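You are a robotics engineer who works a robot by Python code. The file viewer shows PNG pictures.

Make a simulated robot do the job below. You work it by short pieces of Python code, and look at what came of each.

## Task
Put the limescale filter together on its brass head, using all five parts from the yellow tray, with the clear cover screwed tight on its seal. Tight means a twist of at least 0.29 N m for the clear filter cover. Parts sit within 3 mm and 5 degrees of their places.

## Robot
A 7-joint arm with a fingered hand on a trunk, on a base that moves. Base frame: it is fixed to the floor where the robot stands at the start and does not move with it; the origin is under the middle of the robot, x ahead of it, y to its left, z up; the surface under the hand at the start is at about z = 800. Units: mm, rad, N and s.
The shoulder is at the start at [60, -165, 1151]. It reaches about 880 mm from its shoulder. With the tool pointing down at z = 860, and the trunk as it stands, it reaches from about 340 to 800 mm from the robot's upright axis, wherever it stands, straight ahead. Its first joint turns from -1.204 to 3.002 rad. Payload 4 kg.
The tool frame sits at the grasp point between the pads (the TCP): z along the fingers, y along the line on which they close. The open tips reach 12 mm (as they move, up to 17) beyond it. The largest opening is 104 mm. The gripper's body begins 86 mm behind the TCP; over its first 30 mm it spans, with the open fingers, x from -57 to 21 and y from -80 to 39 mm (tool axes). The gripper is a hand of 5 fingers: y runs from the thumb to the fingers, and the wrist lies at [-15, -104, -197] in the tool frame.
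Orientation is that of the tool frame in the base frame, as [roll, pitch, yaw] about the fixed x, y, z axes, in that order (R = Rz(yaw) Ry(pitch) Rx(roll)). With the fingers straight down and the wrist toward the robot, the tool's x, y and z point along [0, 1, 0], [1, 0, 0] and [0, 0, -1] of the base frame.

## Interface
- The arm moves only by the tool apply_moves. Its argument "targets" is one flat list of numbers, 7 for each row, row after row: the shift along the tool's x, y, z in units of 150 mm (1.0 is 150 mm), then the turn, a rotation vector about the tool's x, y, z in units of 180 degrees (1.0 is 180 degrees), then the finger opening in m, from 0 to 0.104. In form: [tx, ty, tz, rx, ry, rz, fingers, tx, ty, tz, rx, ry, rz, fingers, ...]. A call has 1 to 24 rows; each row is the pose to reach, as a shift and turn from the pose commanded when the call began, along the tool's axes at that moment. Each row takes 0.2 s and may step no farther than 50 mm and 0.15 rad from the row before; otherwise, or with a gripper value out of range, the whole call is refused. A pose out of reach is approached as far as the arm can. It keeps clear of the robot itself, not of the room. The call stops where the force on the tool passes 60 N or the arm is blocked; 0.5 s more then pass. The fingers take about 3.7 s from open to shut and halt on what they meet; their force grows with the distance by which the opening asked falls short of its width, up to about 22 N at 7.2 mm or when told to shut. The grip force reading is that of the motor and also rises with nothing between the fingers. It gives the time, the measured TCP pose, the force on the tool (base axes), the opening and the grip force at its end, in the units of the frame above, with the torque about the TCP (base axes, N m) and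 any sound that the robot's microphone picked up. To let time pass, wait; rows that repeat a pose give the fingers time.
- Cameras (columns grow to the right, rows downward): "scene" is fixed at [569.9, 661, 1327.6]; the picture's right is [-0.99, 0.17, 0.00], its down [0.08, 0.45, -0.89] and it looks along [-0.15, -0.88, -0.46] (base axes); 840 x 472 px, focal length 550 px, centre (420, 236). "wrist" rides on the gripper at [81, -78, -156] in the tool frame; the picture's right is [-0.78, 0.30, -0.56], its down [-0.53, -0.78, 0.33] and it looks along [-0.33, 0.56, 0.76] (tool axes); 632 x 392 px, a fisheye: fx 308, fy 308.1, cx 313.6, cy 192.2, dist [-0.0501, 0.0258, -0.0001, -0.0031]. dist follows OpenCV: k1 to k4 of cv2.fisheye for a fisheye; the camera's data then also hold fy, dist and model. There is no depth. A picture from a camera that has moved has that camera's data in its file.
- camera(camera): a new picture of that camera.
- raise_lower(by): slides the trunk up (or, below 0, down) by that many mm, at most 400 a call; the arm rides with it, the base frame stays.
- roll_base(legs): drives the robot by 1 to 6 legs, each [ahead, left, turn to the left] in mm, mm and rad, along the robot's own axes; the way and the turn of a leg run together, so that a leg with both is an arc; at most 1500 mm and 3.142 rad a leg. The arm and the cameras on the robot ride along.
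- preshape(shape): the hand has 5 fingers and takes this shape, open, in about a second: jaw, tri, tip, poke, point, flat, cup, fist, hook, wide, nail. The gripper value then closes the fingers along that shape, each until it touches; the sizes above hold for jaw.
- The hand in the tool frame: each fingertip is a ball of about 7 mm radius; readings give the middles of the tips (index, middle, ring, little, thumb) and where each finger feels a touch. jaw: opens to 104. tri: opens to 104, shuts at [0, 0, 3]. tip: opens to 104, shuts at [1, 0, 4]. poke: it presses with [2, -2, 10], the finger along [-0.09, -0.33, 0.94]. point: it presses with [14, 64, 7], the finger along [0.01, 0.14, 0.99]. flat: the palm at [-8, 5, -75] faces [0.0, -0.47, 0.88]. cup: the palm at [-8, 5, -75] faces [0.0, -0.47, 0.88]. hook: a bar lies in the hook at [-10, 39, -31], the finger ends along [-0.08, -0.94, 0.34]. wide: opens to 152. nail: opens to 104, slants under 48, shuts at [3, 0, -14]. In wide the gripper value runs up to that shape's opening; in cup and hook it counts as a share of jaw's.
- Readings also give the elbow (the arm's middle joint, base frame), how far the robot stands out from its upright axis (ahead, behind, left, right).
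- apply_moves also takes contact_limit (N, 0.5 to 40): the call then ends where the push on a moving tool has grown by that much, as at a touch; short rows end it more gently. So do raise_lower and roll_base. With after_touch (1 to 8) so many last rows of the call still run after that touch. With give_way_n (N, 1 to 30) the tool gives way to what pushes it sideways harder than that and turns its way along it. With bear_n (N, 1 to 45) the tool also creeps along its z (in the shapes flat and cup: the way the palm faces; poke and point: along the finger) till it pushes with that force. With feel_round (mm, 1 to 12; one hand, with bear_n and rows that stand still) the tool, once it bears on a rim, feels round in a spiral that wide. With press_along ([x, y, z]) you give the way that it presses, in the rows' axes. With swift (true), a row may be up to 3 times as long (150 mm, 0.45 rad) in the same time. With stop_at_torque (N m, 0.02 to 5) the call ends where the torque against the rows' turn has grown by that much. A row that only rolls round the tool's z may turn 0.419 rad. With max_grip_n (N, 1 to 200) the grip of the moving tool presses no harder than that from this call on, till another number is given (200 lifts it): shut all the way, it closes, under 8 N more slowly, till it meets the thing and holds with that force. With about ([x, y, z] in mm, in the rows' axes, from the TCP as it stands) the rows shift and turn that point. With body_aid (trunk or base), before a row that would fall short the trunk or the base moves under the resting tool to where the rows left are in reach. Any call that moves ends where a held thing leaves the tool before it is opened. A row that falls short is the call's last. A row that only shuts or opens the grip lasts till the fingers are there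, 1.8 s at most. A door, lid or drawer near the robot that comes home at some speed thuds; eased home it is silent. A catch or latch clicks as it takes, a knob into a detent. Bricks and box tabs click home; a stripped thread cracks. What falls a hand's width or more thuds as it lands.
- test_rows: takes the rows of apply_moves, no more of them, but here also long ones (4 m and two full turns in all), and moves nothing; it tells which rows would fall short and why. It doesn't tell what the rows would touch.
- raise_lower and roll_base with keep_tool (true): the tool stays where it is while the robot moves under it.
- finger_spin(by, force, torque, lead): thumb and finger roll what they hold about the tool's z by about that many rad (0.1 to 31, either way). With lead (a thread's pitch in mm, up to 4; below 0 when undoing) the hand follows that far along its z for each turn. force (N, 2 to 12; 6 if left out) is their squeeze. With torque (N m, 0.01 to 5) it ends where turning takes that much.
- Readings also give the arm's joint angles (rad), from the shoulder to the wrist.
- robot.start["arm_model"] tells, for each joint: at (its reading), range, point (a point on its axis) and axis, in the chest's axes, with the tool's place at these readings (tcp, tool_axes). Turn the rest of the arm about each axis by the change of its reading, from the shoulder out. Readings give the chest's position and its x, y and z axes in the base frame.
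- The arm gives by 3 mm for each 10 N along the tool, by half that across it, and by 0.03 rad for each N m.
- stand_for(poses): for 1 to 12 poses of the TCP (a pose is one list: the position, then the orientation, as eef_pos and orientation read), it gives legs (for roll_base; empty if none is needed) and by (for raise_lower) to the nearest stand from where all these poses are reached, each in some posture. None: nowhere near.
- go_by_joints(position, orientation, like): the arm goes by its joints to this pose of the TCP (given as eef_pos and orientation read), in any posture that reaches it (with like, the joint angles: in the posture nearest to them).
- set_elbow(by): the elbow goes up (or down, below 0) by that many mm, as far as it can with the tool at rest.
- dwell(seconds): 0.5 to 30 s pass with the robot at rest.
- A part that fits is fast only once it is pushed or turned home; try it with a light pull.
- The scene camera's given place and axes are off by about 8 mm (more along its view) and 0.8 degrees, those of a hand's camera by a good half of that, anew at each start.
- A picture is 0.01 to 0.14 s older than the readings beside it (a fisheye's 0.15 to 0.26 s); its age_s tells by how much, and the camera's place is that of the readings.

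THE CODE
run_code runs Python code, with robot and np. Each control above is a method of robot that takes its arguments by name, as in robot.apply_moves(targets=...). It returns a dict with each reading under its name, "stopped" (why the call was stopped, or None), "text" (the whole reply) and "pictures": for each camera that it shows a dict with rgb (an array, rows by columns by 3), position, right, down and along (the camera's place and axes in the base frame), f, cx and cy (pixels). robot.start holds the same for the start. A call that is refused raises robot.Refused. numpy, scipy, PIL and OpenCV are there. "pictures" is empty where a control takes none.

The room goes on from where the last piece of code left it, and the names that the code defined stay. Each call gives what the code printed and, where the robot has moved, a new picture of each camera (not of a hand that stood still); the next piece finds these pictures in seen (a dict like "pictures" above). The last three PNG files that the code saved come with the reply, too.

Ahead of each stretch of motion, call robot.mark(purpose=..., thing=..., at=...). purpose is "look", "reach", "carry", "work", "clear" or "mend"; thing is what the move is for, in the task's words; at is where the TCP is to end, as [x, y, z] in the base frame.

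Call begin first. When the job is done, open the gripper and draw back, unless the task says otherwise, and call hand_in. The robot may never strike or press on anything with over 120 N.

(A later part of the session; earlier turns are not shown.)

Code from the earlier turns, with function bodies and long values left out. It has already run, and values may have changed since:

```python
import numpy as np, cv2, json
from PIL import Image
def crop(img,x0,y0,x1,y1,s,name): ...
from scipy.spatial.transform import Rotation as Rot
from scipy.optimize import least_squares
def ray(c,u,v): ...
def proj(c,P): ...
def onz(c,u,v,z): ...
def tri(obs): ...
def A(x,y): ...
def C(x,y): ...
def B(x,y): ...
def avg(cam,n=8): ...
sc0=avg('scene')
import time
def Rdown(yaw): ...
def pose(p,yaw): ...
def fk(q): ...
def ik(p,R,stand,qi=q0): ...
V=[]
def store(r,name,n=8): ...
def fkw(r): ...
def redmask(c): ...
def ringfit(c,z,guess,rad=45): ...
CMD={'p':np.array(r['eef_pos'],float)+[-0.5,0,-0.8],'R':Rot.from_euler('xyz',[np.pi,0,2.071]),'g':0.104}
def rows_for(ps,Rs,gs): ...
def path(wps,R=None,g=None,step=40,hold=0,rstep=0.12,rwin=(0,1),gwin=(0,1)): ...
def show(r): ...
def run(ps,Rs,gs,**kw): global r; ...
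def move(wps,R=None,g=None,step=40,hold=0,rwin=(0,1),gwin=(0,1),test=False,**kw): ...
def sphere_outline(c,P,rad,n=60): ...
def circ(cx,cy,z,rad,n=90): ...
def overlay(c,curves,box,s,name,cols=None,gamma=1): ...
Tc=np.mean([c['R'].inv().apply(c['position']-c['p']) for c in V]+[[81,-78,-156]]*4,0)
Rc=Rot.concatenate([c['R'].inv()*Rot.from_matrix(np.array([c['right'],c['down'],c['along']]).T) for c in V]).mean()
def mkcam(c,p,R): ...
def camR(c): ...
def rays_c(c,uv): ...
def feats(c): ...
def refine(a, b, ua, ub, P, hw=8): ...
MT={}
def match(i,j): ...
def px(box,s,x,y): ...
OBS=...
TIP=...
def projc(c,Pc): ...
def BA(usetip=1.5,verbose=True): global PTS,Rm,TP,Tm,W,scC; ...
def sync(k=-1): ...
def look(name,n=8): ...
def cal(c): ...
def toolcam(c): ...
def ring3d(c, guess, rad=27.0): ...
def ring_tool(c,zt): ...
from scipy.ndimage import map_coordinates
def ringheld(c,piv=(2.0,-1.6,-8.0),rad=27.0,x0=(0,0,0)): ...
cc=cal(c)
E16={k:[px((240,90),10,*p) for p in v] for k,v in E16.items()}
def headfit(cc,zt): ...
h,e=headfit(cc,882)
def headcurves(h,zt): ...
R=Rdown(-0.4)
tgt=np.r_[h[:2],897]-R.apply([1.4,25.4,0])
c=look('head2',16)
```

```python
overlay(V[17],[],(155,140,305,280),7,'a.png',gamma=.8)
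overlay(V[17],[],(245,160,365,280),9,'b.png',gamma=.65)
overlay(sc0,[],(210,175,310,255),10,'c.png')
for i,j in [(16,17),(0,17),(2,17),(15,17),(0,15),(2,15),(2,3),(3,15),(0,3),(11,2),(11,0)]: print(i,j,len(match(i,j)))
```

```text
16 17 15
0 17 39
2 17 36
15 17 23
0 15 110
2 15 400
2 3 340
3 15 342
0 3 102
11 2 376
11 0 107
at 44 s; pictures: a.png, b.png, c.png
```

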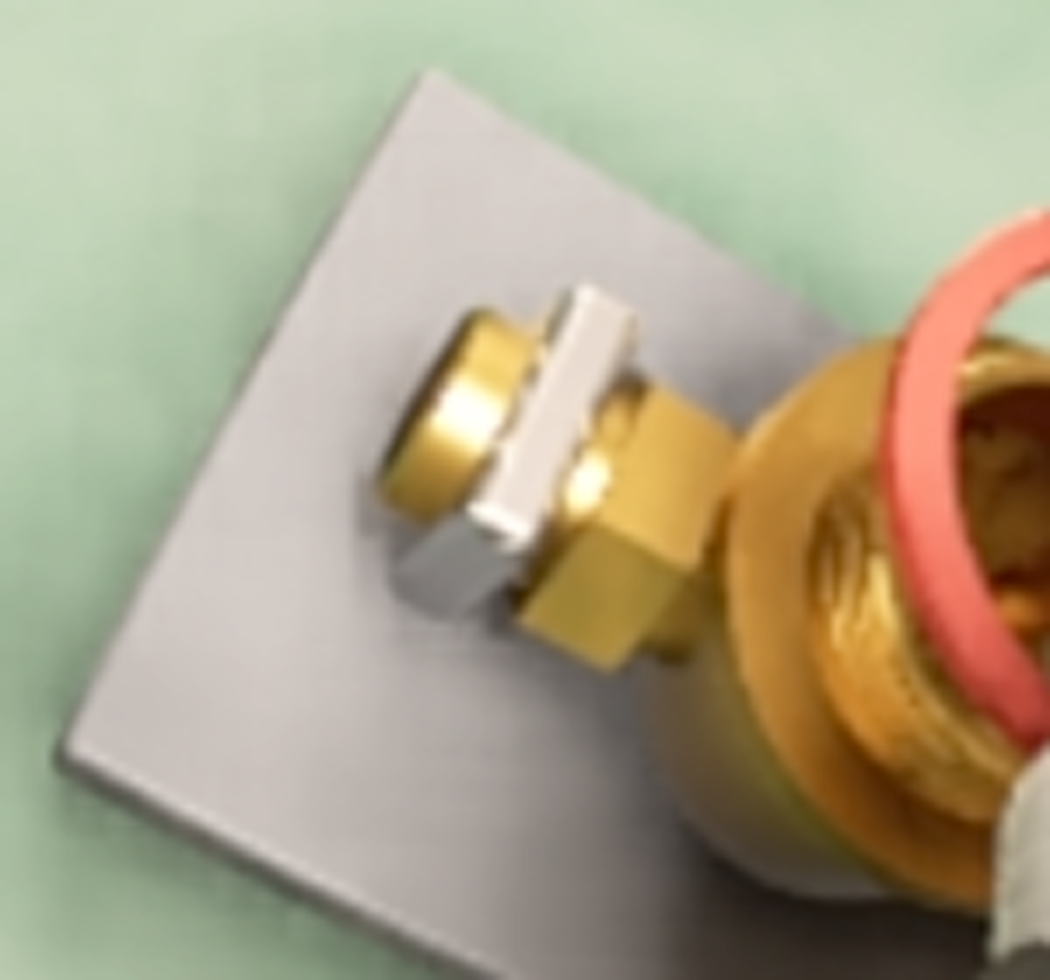

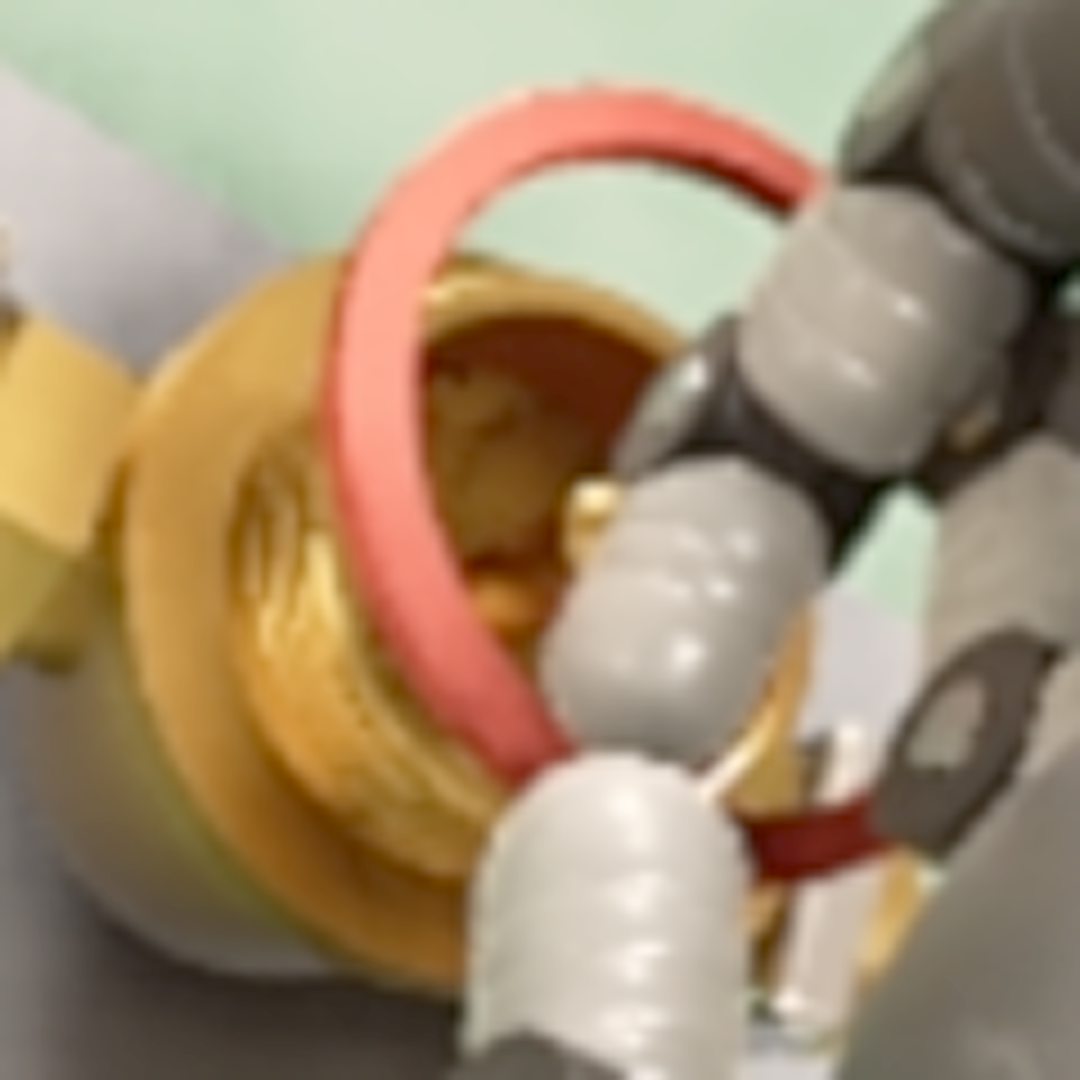

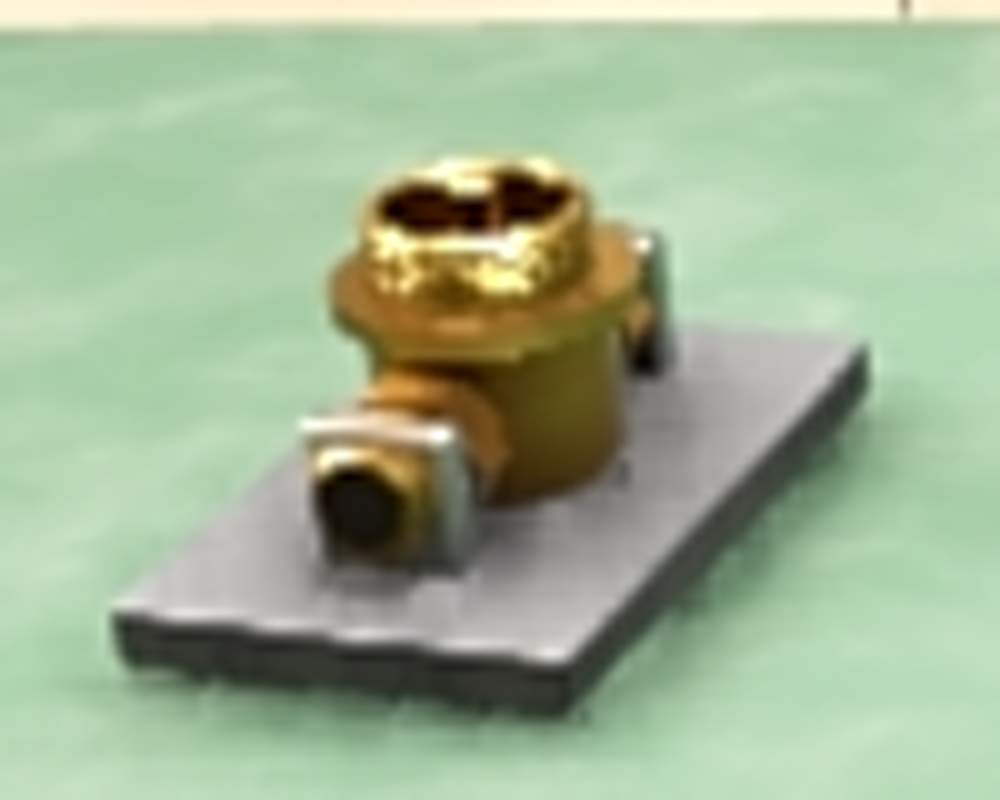

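```python
for n,a,b in [('plA',(72,177),(430,68)),('plB',(190,783),(66,752)),('h1',(413,277),(655,383)),('h2',(440,388),(592,520)),('h3',(512,386),(690,572)),('h4',(422,486),(520,622)),('h5',(497,484),(612,672))]:
    OBS+=[(n,16,*px((170,90),6,*a),.5),(n,17,*px((155,140),7,*b),.5)]
OBS+=[('plA','s',*px((210,175),10,110,610),.5),('plB','s',*px((210,175),10,568,662),.5)]
x=ringfit(cal(V[3]),805.3,[530,134])[0];OBS.append(('ring',3,*proj(cal(V[3]),[x[0],x[1],805.3])[0],.4))
EDG=[(k,16,np.array(v)) for k,v in E16.items()]
for k,v in {'fl':[(340,257),(260,280),(190,335),(140,405),(122,520),(135,650),(180,780),(250,870),(330,935),(812,630),(803,700)],'in':[(440,328),(520,310),(600,325),(660,358)],'out':[(550,272),(620,297),(680,335)]}.items():
    EDG.append((k,17,np.array([px((245,160),9,*p) for p in v])))
G={'x':722.,'y':-429.,'zt':882.,'zf':868.,'zi':868.5,'ro':22.7,'ri':19.4,'rf':31.}
CIR={'out':('x','y','zt','ro'),'in':('x','y','zt','ri'),'fl':('x','y','zf','rf'),'floor':('x','y','zi','ri')}
TIP+=[(np.mean([V[k]['tips'][0] for k in (7,9)],0),px((220,150),5,556,260)),(np.mean([V[k]['tips'][4] for k in (7,9)],0),px((220,150),5,389,766))]
def BA(usetip=1.5,verbose=True):
    global Tm,Rm,PTS,W,scC,TP,G
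    names=sorted({o[0] for o in OBS});gk=list(G);G0=np.array([G[k] for k in gk])
    ids=sorted({o[1] for o in OBS if o[1]!='s'}|{e[1] for e in EDG if e[1]!='s'}|{i for k,m in MT.items() if len(m)>=6 for i in k});n=len(ids);ix={k:i for i,k in enumerate(ids)};U=[V[k] for k in ids]
    P0=np.array([tri([(scC if o[1]=='s' else cal(V[o[1]]),o[2],o[3]) for o in OBS if o[0]==k])[0] for k in names])
    pre=[]
    for (i,j),m in MT.items():
        if len(m)<6: continue
        m=m[np.random.RandomState(0).permutation(len(m))[:90]];a,b=cal(V[i]),cal(V[j])
        z=np.array([tri([(a,*q[:2]),(b,*q[2:])])[0][2] for q in m])
        Pf=np.array([onz(a,*q[:2],0) for q in m]); e=np.linalg.norm(proj(b,Pf)-m[:,2:],axis=1);da=rays_c(a,m[:,:2])
        pre.append((ix[i],ix[j],da,rays_c(b,m[:,2:]),(np.abs(z)<70)&(e<3)&(camR(a).apply(da)[:,2]<-.25)))
    Rv=Rot.concatenate([c['R'] for c in U]);pv=np.array([c['p'] for c in U]);Rcv=Rot.concatenate([camR(c) for c in U]);pcv=np.array([c['position'] for c in U]);Rs0=camR(sc0)
    ed=[([gk.index(a) for a in CIR[k]],v,rays_c(sc0 if v=='s' else V[v],uv)) for k,v,uv in EDG];m0=18+6*n;m1=m0+3*len(names)
    def unpack(x):
        d=x[18:m0].reshape(n,6)
        return Tc+x[:3],Rc*Rot.from_rotvec(x[3:6]/1000),Tc+x[6:9],Rc*Rot.from_rotvec(x[9:12]/1000),sc0['position']+x[12:15],Rs0*Rot.from_rotvec(x[15:18]/1000),pv+d[:,:3],Rv*Rot.from_rotvec(d[:,3:]/1000),P0+x[m0:m1].reshape(-1,3),G0+x[m1:]
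    rob=lambda e: np.sign(e)*np.sqrt(4*np.log1p(e*e/4))
    def f(x,parts=False):
        tm,rm,tn,rn,ps,Rs,p,R,P,g=unpack(x);d=x[18:m0].reshape(n,6)
        cp=p+R.apply(tm);cR=(R*rm).as_matrix()
        pri=np.r_[x[:3]/3.5,x[3:6]/6,x[12:15]/8,x[15:18]/12,(tn-[81,-78,-156])/.4,(d/[.6,.6,.6,1.5,1.5,1.5]).ravel(),((p+R.apply(tn)-pcv)/.8).ravel(),((Rcv.inv()*R*rn).as_rotvec()*500).ravel()]
        ep=[np.zeros(0)]
        for i,j,a,b,fl in pre:
            a=a@cR[i].T;b=b@cR[j].T;t=cp[j]-cp[i];na=np.cross(t,a);nb=np.cross(t,b)
            ep.append(rob(((na*b).sum(1)/np.sqrt((na**2).sum(1)+(nb**2).sum(1)))[~fl]*308/.25)*.6)
            if fl.any():
                Q=cp[i]+a[fl]*(-cp[i][2]/a[fl,2])[:,None]-cp[j];Q/=np.linalg.norm(Q,axis=1)[:,None];ep.append(rob((Q-b[fl]).ravel()*308/.3)*.6)
        ob=[]
        for k,v,u,w,s in OBS:
            X=P[names.index(k)]
            ob.append(((projc(sc0,Rs.inv().apply(X-ps)) if v=='s' else projc(V[v],(X-cp[ix[v]])@cR[ix[v]]))[0]-[u,w])/s)
        eg=[]
        for gi,v,dd in ed:
            cx,cy,z,rad=g[gi];o,M=(ps,Rs.as_matrix()) if v=='s' else (cp[ix[v]],cR[ix[v]]);dd=dd@M.T;Q=o+dd*((z-o[2])/dd[:,2])[:,None];eg.append((np.hypot(Q[:,0]-cx,Q[:,1]-cy)-rad)/(1.2 if v=='s' else .45))
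        tp=(projc(V[0],rm.inv().apply(np.array([t[0] for t in TIP])-tm))-np.array([t[1] for t in TIP]))
        if parts: return pri,np.concatenate(ep),np.array(ob),tp,np.concatenate(eg)
        return np.r_[pri,np.concatenate(ep),np.ravel(ob),tp.ravel()/usetip,np.concatenate(eg)]
    s=least_squares(f,np.zeros(m1+len(gk)),max_nfev=20)
    Tm,Rm,tn,rn,ps,Rs,p,R,P,g=unpack(s.x);sd=np.sqrt(np.diag(np.linalg.inv(s.jac.T@s.jac)))
    PTS=dict(zip(names,P));W={k:mkcam(V[k],p[i]+R[i].apply(Tm),R[i]*Rm) for k,i in ix.items()};scC=mkcam(sc0,ps,Rs);TP={k:(p[i],R[i]) for k,i in ix.items()};G=dict(zip(gk,g))
    print('mount',s.x[:6],'sd',sd[:6],'nominal',s.x[6:12],'\nscene',s.x[12:18])
    pri,ep,ob,tp,eg=f(s.x,True)
    if verbose: print('views',np.c_[ids,s.x[18:m0].reshape(n,6)][-8:].round(1)); print('rms',pri.std().round(2),ep.std().round(2),ob.std().round(2),eg.std().round(2),'tips',tp.ravel().round(1))
    for i,k in enumerate(names):
        if k[0]!='h': print(k,P[i].round(2),sd[m0+3*i:m0+3+3*i].round(2))
    print({k:(round(a,2),round(b,2)) for k,a,b in zip(gk,map(float,g),map(float,sd[m1:]))})
    for o,e in zip(OBS,ob):
        if np.abs(e).max()>2.2: print('big',o[:2],e)
BA()
def intool(k,P): return TP[k][1].inv().apply(np.array(P)-TP[k][0])
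print('neck top in tool',intool(17,[G['x'],G['y'],G['zt']]))
def HC(): return [circ(*[G[a] for a in CIR[k]]) for k in ('out','in','fl')]+[circ(G['x'],G['y'],G['zt']+5.8,4,30)]
def ringcurves(C_,n,rads=(24.9,29.1),offs=(-1.5,)):
    Rr=Rot.align_vectors([n],[[0,0,1.]])[0];return [C_+Rr.apply(circ(0,0,o,a)) for a in rads for o in offs]
_,C_,n_,_=ringheld(V[17])
overlay(W[17],HC()+[TP[17][0]+TP[17][1].apply(q) for q in ringcurves(C_,n_)],(245,160,365,280),9,'b.png',gamma=.7)
```

```text
mount [-4.804  5.925  3.034 -4.444 -1.322  2.839] sd [0.535 0.565 0.847 1.609 1.547 1.628] nominal [-0.019 -0.016  0.174 -0.895 -0.874  0.545] 
scene [ 2.556  3.389  2.569  1.482  8.617 -6.455]
views [[ 0.   0.   0.5  0.3  0.2  1.1 -0.3]
 [ 1.  -0.6 -0.1 -1.   0.4 -0.8 -1.1]
 [ 2.  -0.1 -0.7  0.9  1.5 -1.3 -1.9]
 [ 3.  -0.2 -0.3 -0.7  1.5 -2.4 -2.6]
 [11.   0.2  0.3  0.3 -1.8  0.3 -0.4]
 [15.   0.1  1.3  0.  -3.   1.3  6.6]
 [16.  -0.8 -0.6  0.4 -0.2  0.7  0.3]
 [17.   0.3  0.5 -0.8  0.6  0.1 -0.3]]
rms 0.96 0.49 0.36 1.17 tips [ 0.4  0.2 -0.8  0.2  0.4  0.2 -0.1 -0.1 -1.   0.4  0.6  0.7  0.3  0.5 -0.2 -0.1  0.2 -0.8]
cart [512.09  25.36 883.58] [0.64 0.6  1.39]
mesh [572.53   1.99 874.93] [0.69 0.64 1.35]
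plA [ 796.8  -378.28  816.  ] [1.32 1.13 2.49]
plB [ 705.35 -343.87  814.97] [0.62 0.83 2.34]
ring [532.41 130.31 806.74] [0.58 0.58 1.11]
tube [556.73 -79.61 892.07] [0.75 0.81 1.6 ]
{'x': (722.85, 0.67), 'y': (-433.23, 1.43), 'zt': (877.73, 1.8), 'zf': (863.74, 1.94), 'zi': (864.24, 1.94), 'ro': (23.17, 0.29), 'ri': (19.89, 0.22), 'rf': (31.96, 0.33)}
neck top in tool [-2.866 28.246 17.531]
at 44 s; pictures: b.png
```

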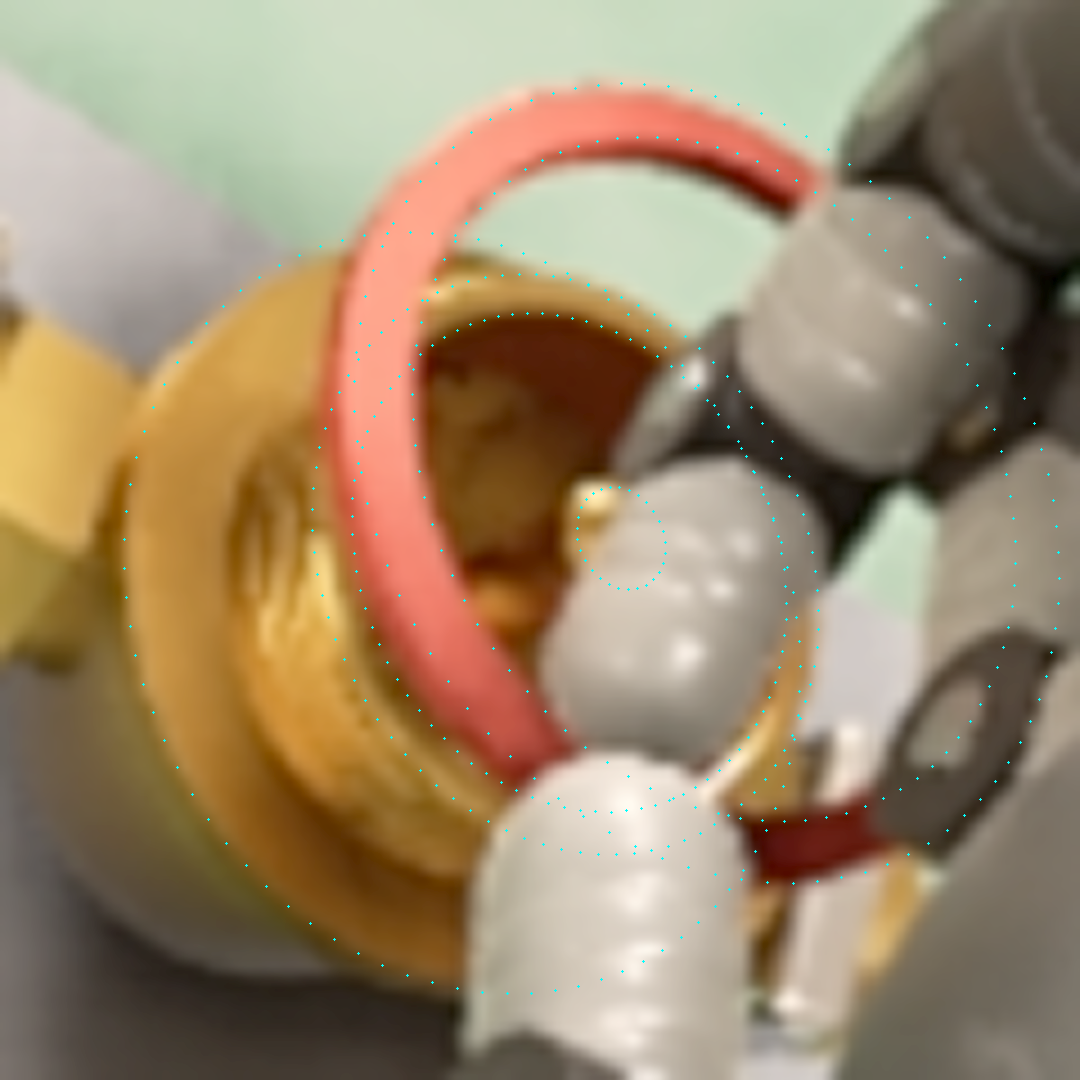

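```python
RO=[(400,180),(460,122),(530,90),(620,86),(700,105),(770,142),(820,182),(326,400),(332,480),(360,580),(410,680),(480,765),(770,880),(830,868),(880,848)]
RI=[(420,340),(422,440),(445,540),(490,630),(540,705),(780,820),(850,800),(480,205),(550,165),(630,163),(700,180),(770,215)]
def ringfit2(c,RO,RI,piv,Ro=29.05,Ri=24.95):
    do=Rm.apply(rays_c(c,np.array(RO)));di=Rm.apply(rays_c(c,np.array(RI)))
    def f(x):
        C_=x[:3];n=Rot.from_rotvec([x[3],x[4],0]).apply([0,0,1.])
        rr=lambda d,o: np.linalg.norm(Tm+d*(((C_+o*n-Tm)@n)/(d@n))[:,None]-C_-o*n,axis=1)
        w=np.array(piv)-C_
        return np.r_[(np.minimum(rr(do,-1.5),rr(do,1.5))-Ro-x[5])/.3,(np.maximum(rr(di,-1.5),rr(di,1.5))-Ri+x[5])/.3,(w@n)/.6,(np.linalg.norm(w)-27)/.6]
    s=least_squares(f,[1,25,-7,0,0,0]);return s.x,np.sqrt(np.diag(np.linalg.inv(s.jac.T@s.jac))),s.fun.round(1)
x,sd,fun=ringfit2(V[17],[px((245,160),9,*p) for p in RO],[px((245,160),9,*p) for p in RI],(2.1,-1.6,-8.3));print(x,sd,fun)
n_=Rot.from_rotvec([x[3],x[4],0]).apply([0,0,1.]);RH=x[:3].copy()
overlay(toolcam(V[16]),ringcurves(RH,n_,offs=(-1.5,1.5)),(245,160,365,280),9,'b.png',gamma=.7,cols=[(0,255,255),(0,0,255)]*2)
s1=avg('scene',4)
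overlay(dict(scC,rgb=s1['rgb']),HC()+[TP[17][0]+TP[17][1].apply(q) for q in ringcurves(RH,n_,rads=(27,),offs=(0,))],(225,160,305,230),13,'a.png')
```

```text
[ 1.294 25.574 -5.354  0.078  0.032  0.168] [0.186 0.235 0.344 0.005 0.012 0.059] [-0.3  0.9  0.5 -0.4 -0.4 -0.8 -1.7  0.6  1.2  1.3  1.5  0.7 -2.3 -1.6 -1.7 -1.3 -1.7 -1.1 -1.1  0.6  0.8  1.1 -1.5 -0.9 -0.8  0.6  2.7 -1.3  0.6]
at 44 s; pictures: b.png, a.png
```

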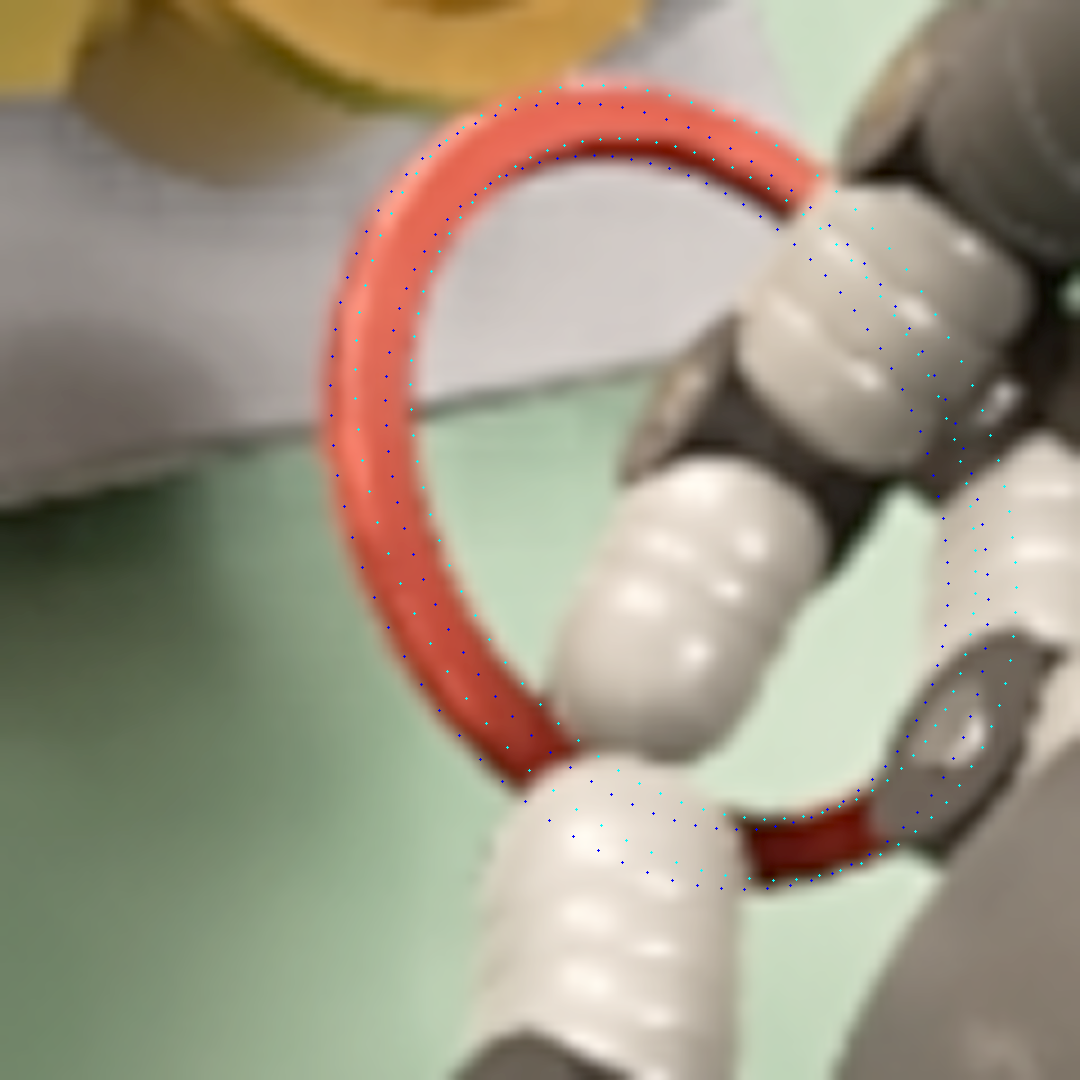

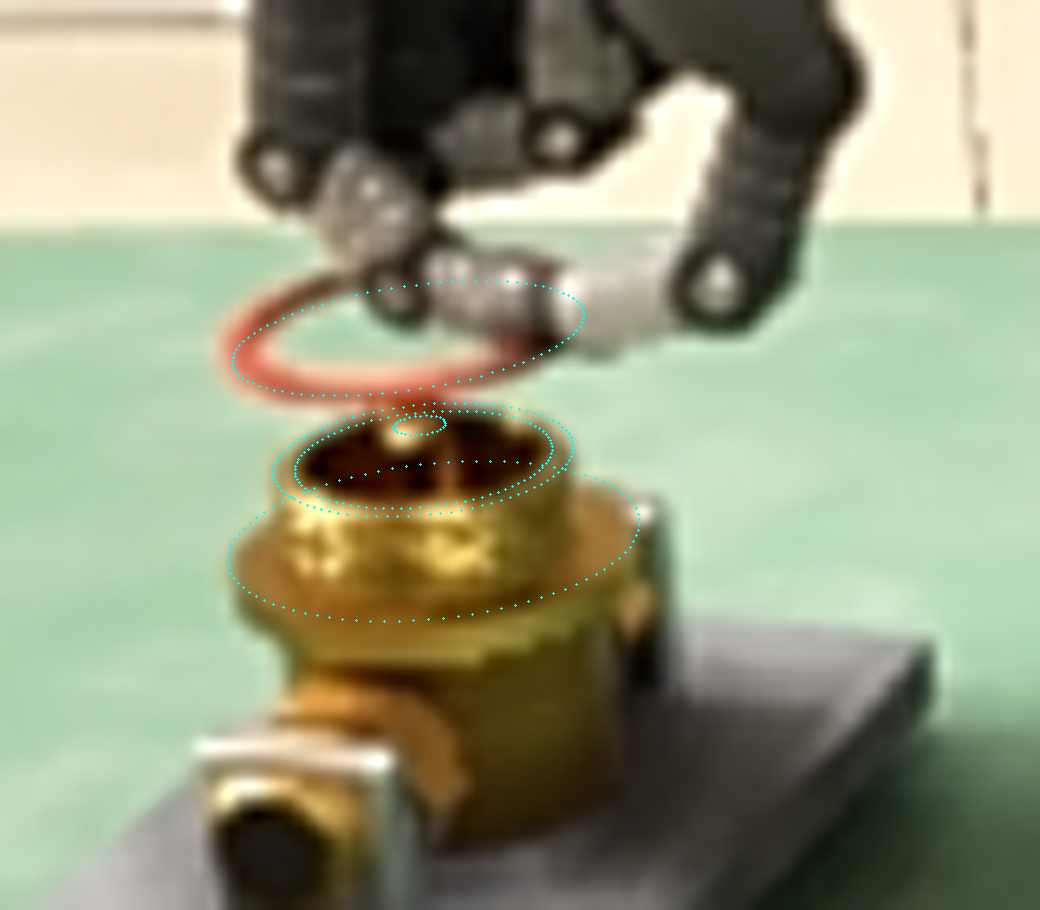

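```python
def edgepts(c,cam,cx,cy,z,rad,a0,a1,n=14,w=2.5,excl=None,pol=0):
    # strongest edge near a predicted circle; returns pixels
    im=c['rgb'].astype(float);out=[]
    for a in np.linspace(a0,a1,n):
        P=np.array([[cx+rad*np.cos(b),cy+rad*np.sin(b),z] for b in (a,a+.01)]+[[cx+(rad+1)*np.cos(a),cy+(rad+1)*np.sin(a),z]]);q=proj(cam,P);t=q[1]-q[0];t/=np.linalg.norm(t);nn=np.array([t[1],-t[0]]);nn*=np.sign(nn@(q[2]-q[0]))
        s=np.arange(-w,w+.01,.1);g=0
        smp=lambda o: np.mean([np.stack([map_coordinates(im[...,k],(q[0]+np.outer(s+o,nn)+tt*t)[:,::-1].T,order=1) for k in range(3)],1) for tt in (-1,0,1)],0)
        dg=smp(.6)-smp(-.6);g=np.linalg.norm(dg,axis=1) if pol==0 else pol*dg.sum(1);k=g.argmax()
        if 2<k<len(s)-3 and g[k]>12:
            ww=np.clip(g-.7*g[k],0,None)*(np.abs(s-s[k])<1.2);out.append(q[0]+nn*(ww@s/ww.sum()))
    return np.array(out).reshape(-1,2)
p=CMD['p']+CMD['R'].apply([-4.2,2.6,16])
move([p],step=8)
time.sleep(.6)
c=look('head3',12)
cc=cal(c);print(cc['position']-W[17]['position'])
Rt=camR(cc)*Rm.inv();pt=cc['position']-Rt.apply(Tm);print(Rt.inv().apply(np.array([G['x'],G['y'],G['zt']])-pt))
overlay(cc,HC()+[pt+Rt.apply(q) for q in ringcurves(RH,n_)],(255,155,375,275),9,'b.png',gamma=.7)
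s1=avg('scene',4)
overlay(dict(scC,rgb=s1['rgb']),[],(225,160,305,230),13,'a.png')
```

```text
t: 44.8
eef_pos: [697.4, -424.7, 880.8]
orientation: [3.14, 0.0, 1.168]
force: [-0.1, -0.3, -0.7]
wrist_torque: [-0.02, 0.02, -0.01]
grip_width: 0.8
grip_force: 5.3
shape: nail
fingertips: [[3.7, 5.6, -14.3], [-8.4, -3.3, -57.1], [-25.0, -5.9, -63.4], [-37.1, -6.0, -69.3], [2.6, -9.9, -15.1]]
touch: [[1.4, 0.3, -7.9], -, -, -, [1.9, -4.5, -9.8]]
joint angles: [1.311, 1.477, -1.494, 1.66, -2.244, 1.141, -1.855]
joints allow a turn about the tool's z of: [2.269, -0.698]
cmd [ 698.781 -424.836  881.   ] meas-cmd [-1.381  0.136 -0.2  ] rot err mrad [-0.622 -1.466 -2.796]
18 head3 cam in tool [  81.428  -77.277 -155.023]
[  0.238  -5.438 -14.668]
[ 2.136 26.338  2.649]
at 45 s; pictures: scene, wrist, b.png, a.png
```

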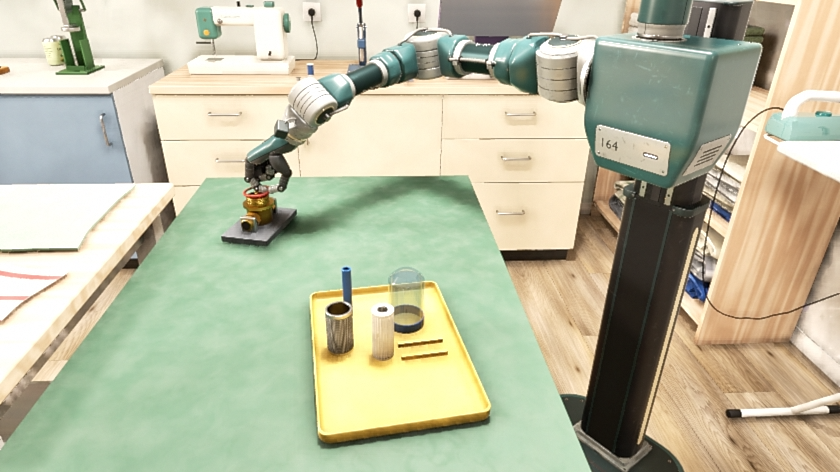

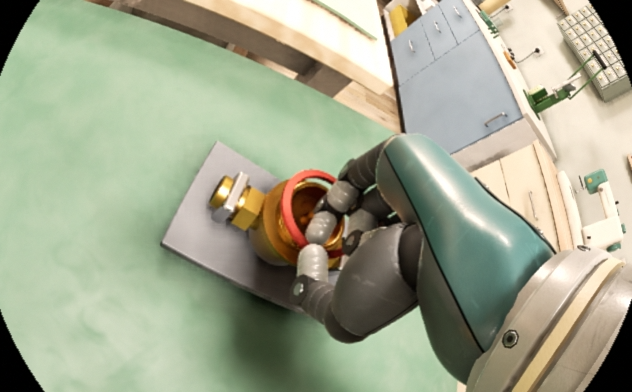

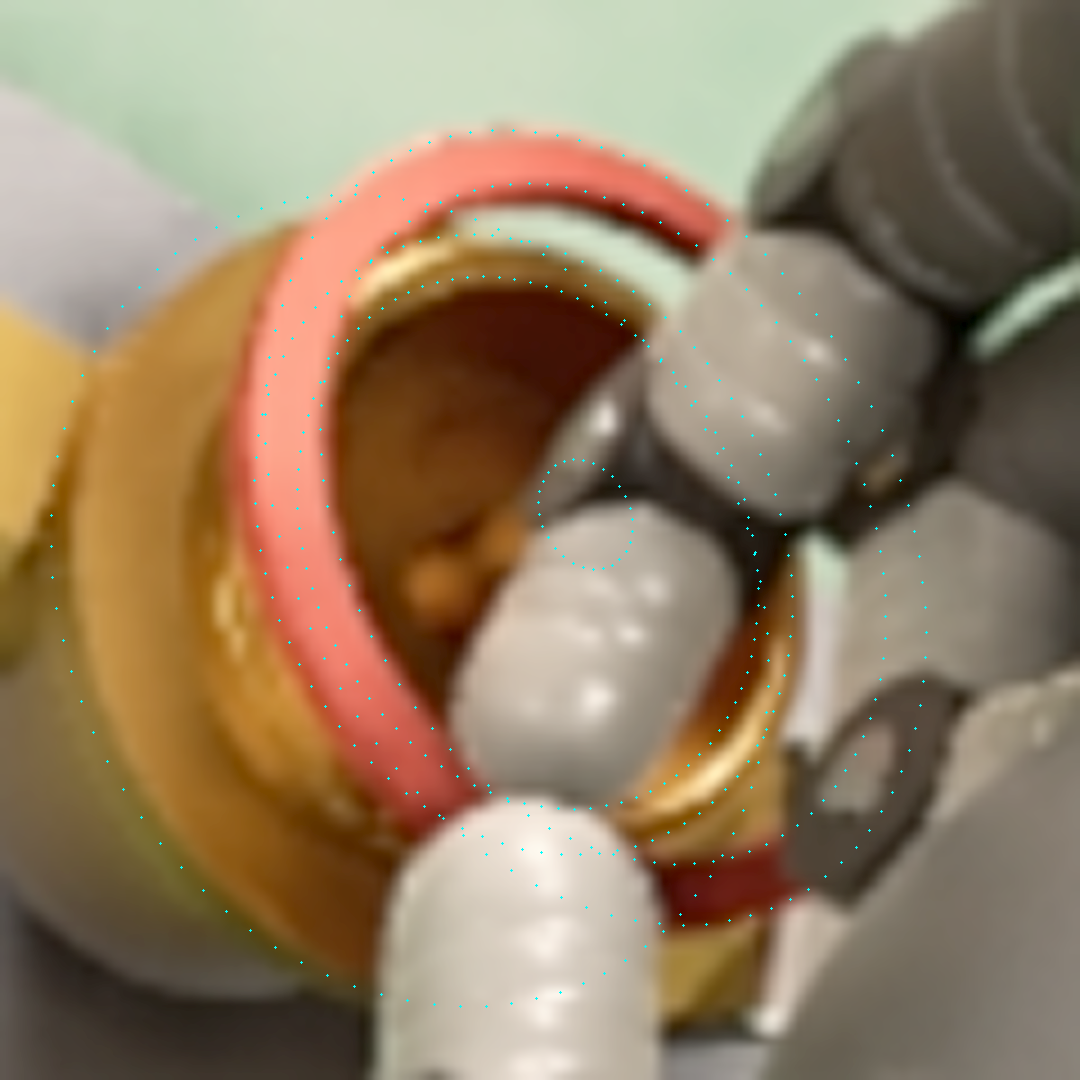

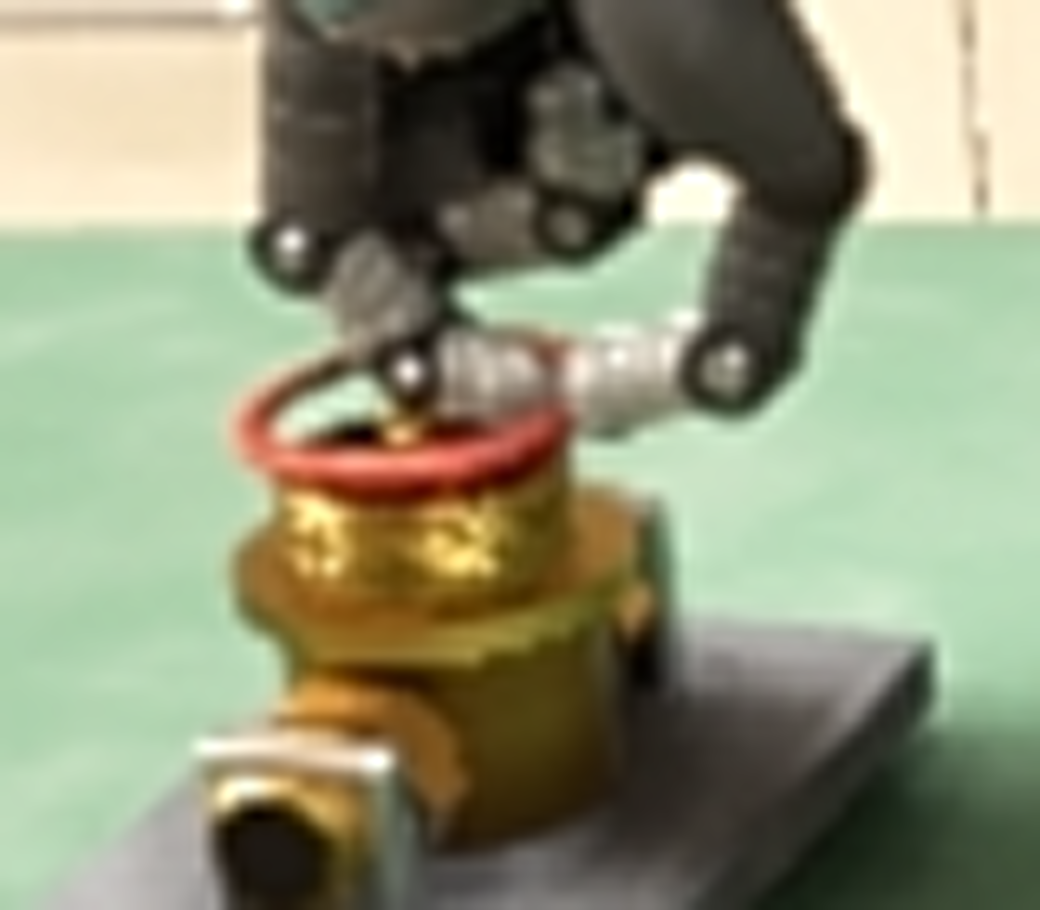

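```python
p=CMD['p'].copy()
run([p+[-0.5,-0.1,-z] for z in (2,4,5.5,7)],[CMD['R']]*4,[0.0]*4,contact_limit=1.5)
time.sleep(.6)
c=look('head4',12)
cc=cal(c)
Rt=camR(cc)*Rm.inv();pt=cc['position']-Rt.apply(Tm);print(Rt.inv().apply(np.array([G['x'],G['y'],G['zt']])-pt))
overlay(cc,HC(),(255,155,375,275),9,'b.png',gamma=.7)
s1=avg('scene',4)
overlay(dict(scC,rgb=s1['rgb']),[],(225,160,305,230),13,'a.png')
```

```text
t: 46.4
eef_pos: [697.7, -423.9, 875.7]
orientation: [3.138, 0.0, 1.168]
force: [-0.6, 1.0, 0.3]
wrist_torque: [-0.02, -0.05, -0.01]
grip_width: 0.6
grip_force: 5.0
shape: nail
fingertips: [[4.9, 5.8, -14.5], [-8.4, -3.3, -57.1], [-24.3, -5.0, -64.3], [-37.1, -6.0, -69.3], [3.3, -9.9, -15.3]]
touch: [[2.7, 0.5, -7.8], -, -, -, [2.7, -3.8, -9.9]]
joint angles: [1.299, 1.475, -1.499, 1.655, -2.253, 1.126, -1.843]
joints allow a turn about the tool's z of: [2.269, -0.698]
stopped in row 4: the force on the tool changed by as much as was asked; the commanded pose now lies on the row's line, as far along as the tool got
cmd [ 697.7 -423.9  875.7] meas-cmd [0. 0. 0.] rot err mrad [-1.404 -3.307 -2.796]
19 head4 cam in tool [  79.433  -77.317 -153.879]
[ 2.222 26.382 -2.981]
at 46 s; pictures: scene, wrist, b.png, a.png
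```

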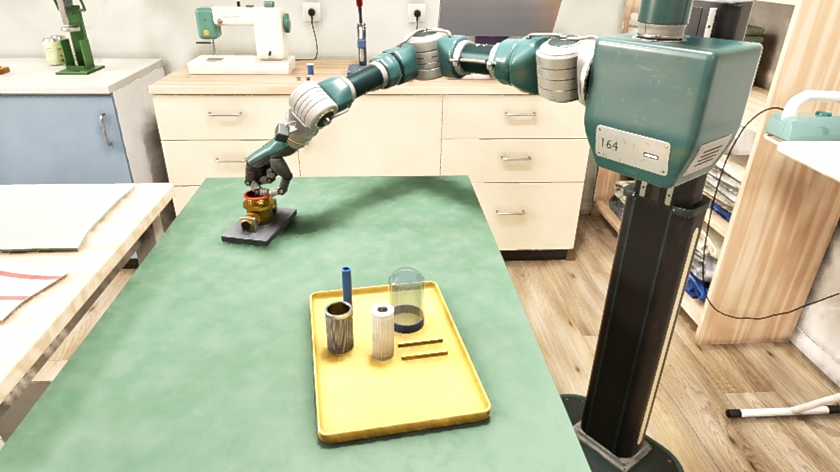

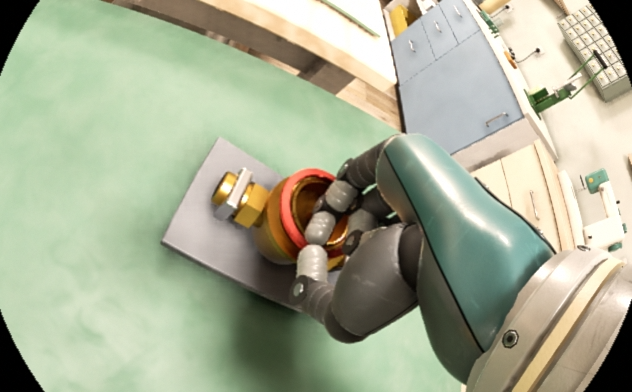

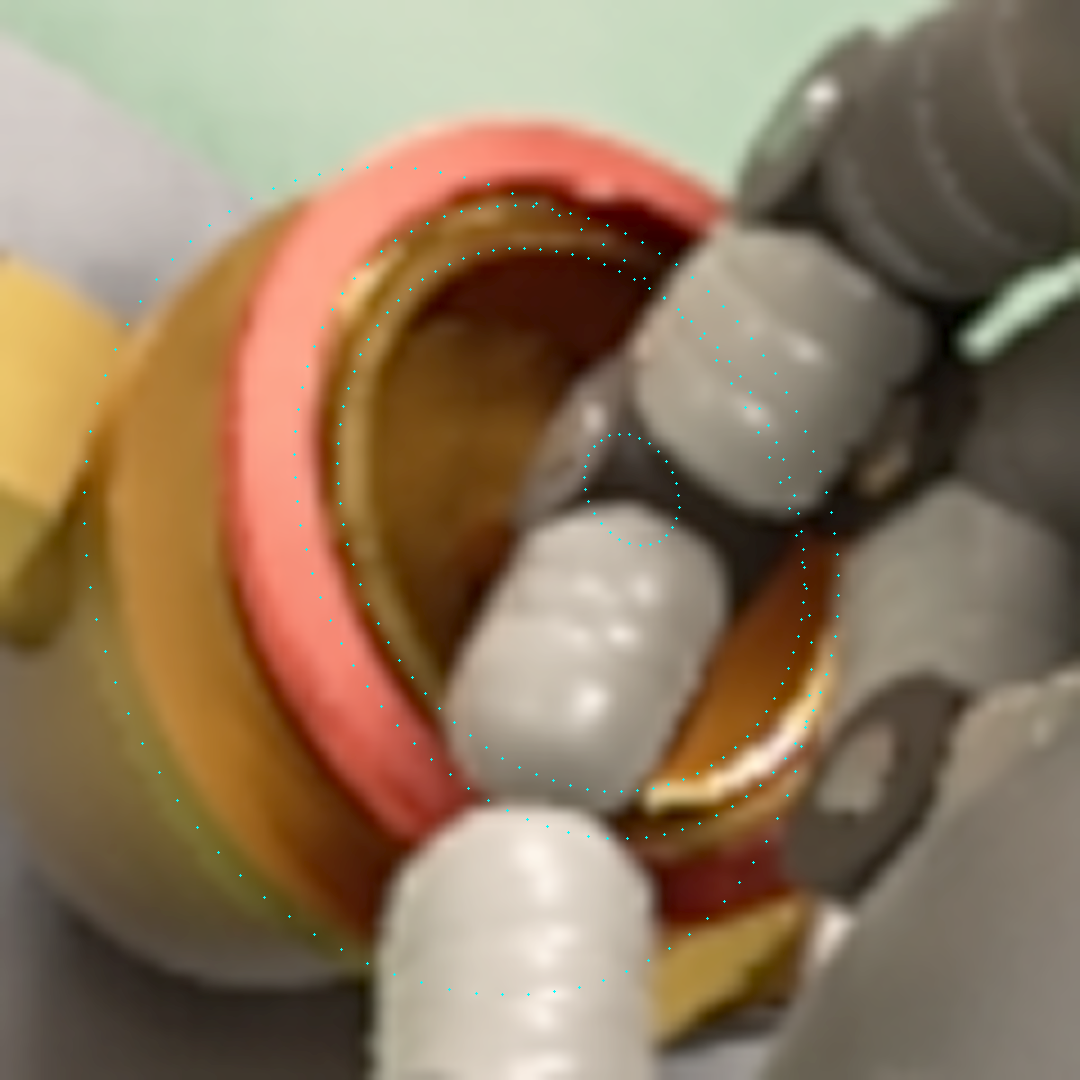

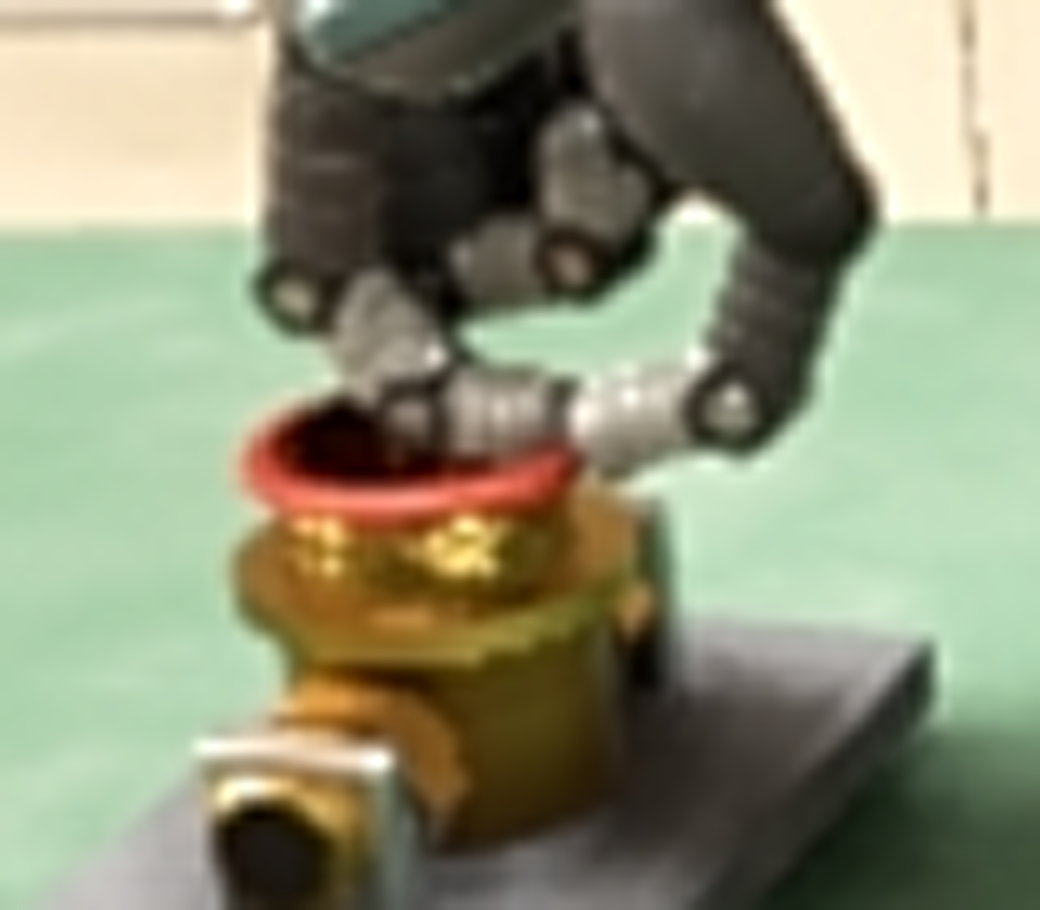

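```python
robot.mark(purpose='clear',thing='seal',at=[670,-400,915])
p=CMD['p']+CMD['R'].apply([-0.7,0,-0.7])
run([p,p,p],[CMD['R']]*3,[0.0,0.014,0.014])
move([CMD['p']+[-2,0,14],[668,-405,915]],Rdown(-0.6),0.03,step=20)
time.sleep(.6)
c=look('head5',12)
cc=cal(c)
overlay(cc,[],(215,105,375,265),6,'b.png',gamma=.8)
s1=avg('scene',4)
overlay(dict(scC,rgb=s1['rgb']),[],(225,160,305,230),13,'a.png')
```

```text
t: 48.2
eef_pos: [697.0, -425.5, 874.9]
orientation: [3.139, 0.0, 1.171]
force: [-0.2, 0.0, 2.1]
mean force: [-0.64, 0.68, 1.17]
wrist_torque: [-0.01, -0.05, 0.07]
grip_width: 16.0
grip_force: 0.0
shape: nail
fingertips: [[3.1, 14.9, -14.1], [-8.0, -3.8, -47.7], [-24.9, -6.2, -56.7], [-36.5, -8.6, -62.7], [2.4, -14.5, -15.4]]
touch: [[1.6, 25.0, -9.0], -, -, -, -]
joint angles: [1.299, 1.478, -1.499, 1.658, -2.253, 1.124, -1.845]
joints allow a turn about the tool's z of: [2.269, -0.698]
cmd [ 697.427 -424.545  876.4  ] meas-cmd [-0.427 -0.955 -1.5  ] rot err mrad [-1.009 -2.388  0.204]
t: 49.4
eef_pos: [668.6, -406.4, 915.3]
orientation: [3.138, -0.003, 0.973]
force: [0.5, 0.1, 0.5]
wrist_torque: [-0.02, 0.02, -0.01]
grip_width: 29.7
grip_force: 0.0
shape: nail
fingertips: [[2.0, 21.7, -13.8], [-8.0, -3.8, -47.7], [-24.9, -6.2, -56.7], [-36.5, -8.6, -62.7], [2.2, -23.0, -15.5]]
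joint angles: [1.347, 1.473, -1.436, 1.792, -2.265, 1.412, -1.639]
joints allow a turn about the tool's z of: [5.061, -0.873]
cmd [ 668. -405.  915.] meas-cmd [ 0.6 -1.4  0.3] rot err mrad [ 0.453 -4.659  2.198]
20 head5 cam in tool [  81.298  -77.593 -154.637]
at 49 s; pictures: scene, wrist, b.png, a.png
```

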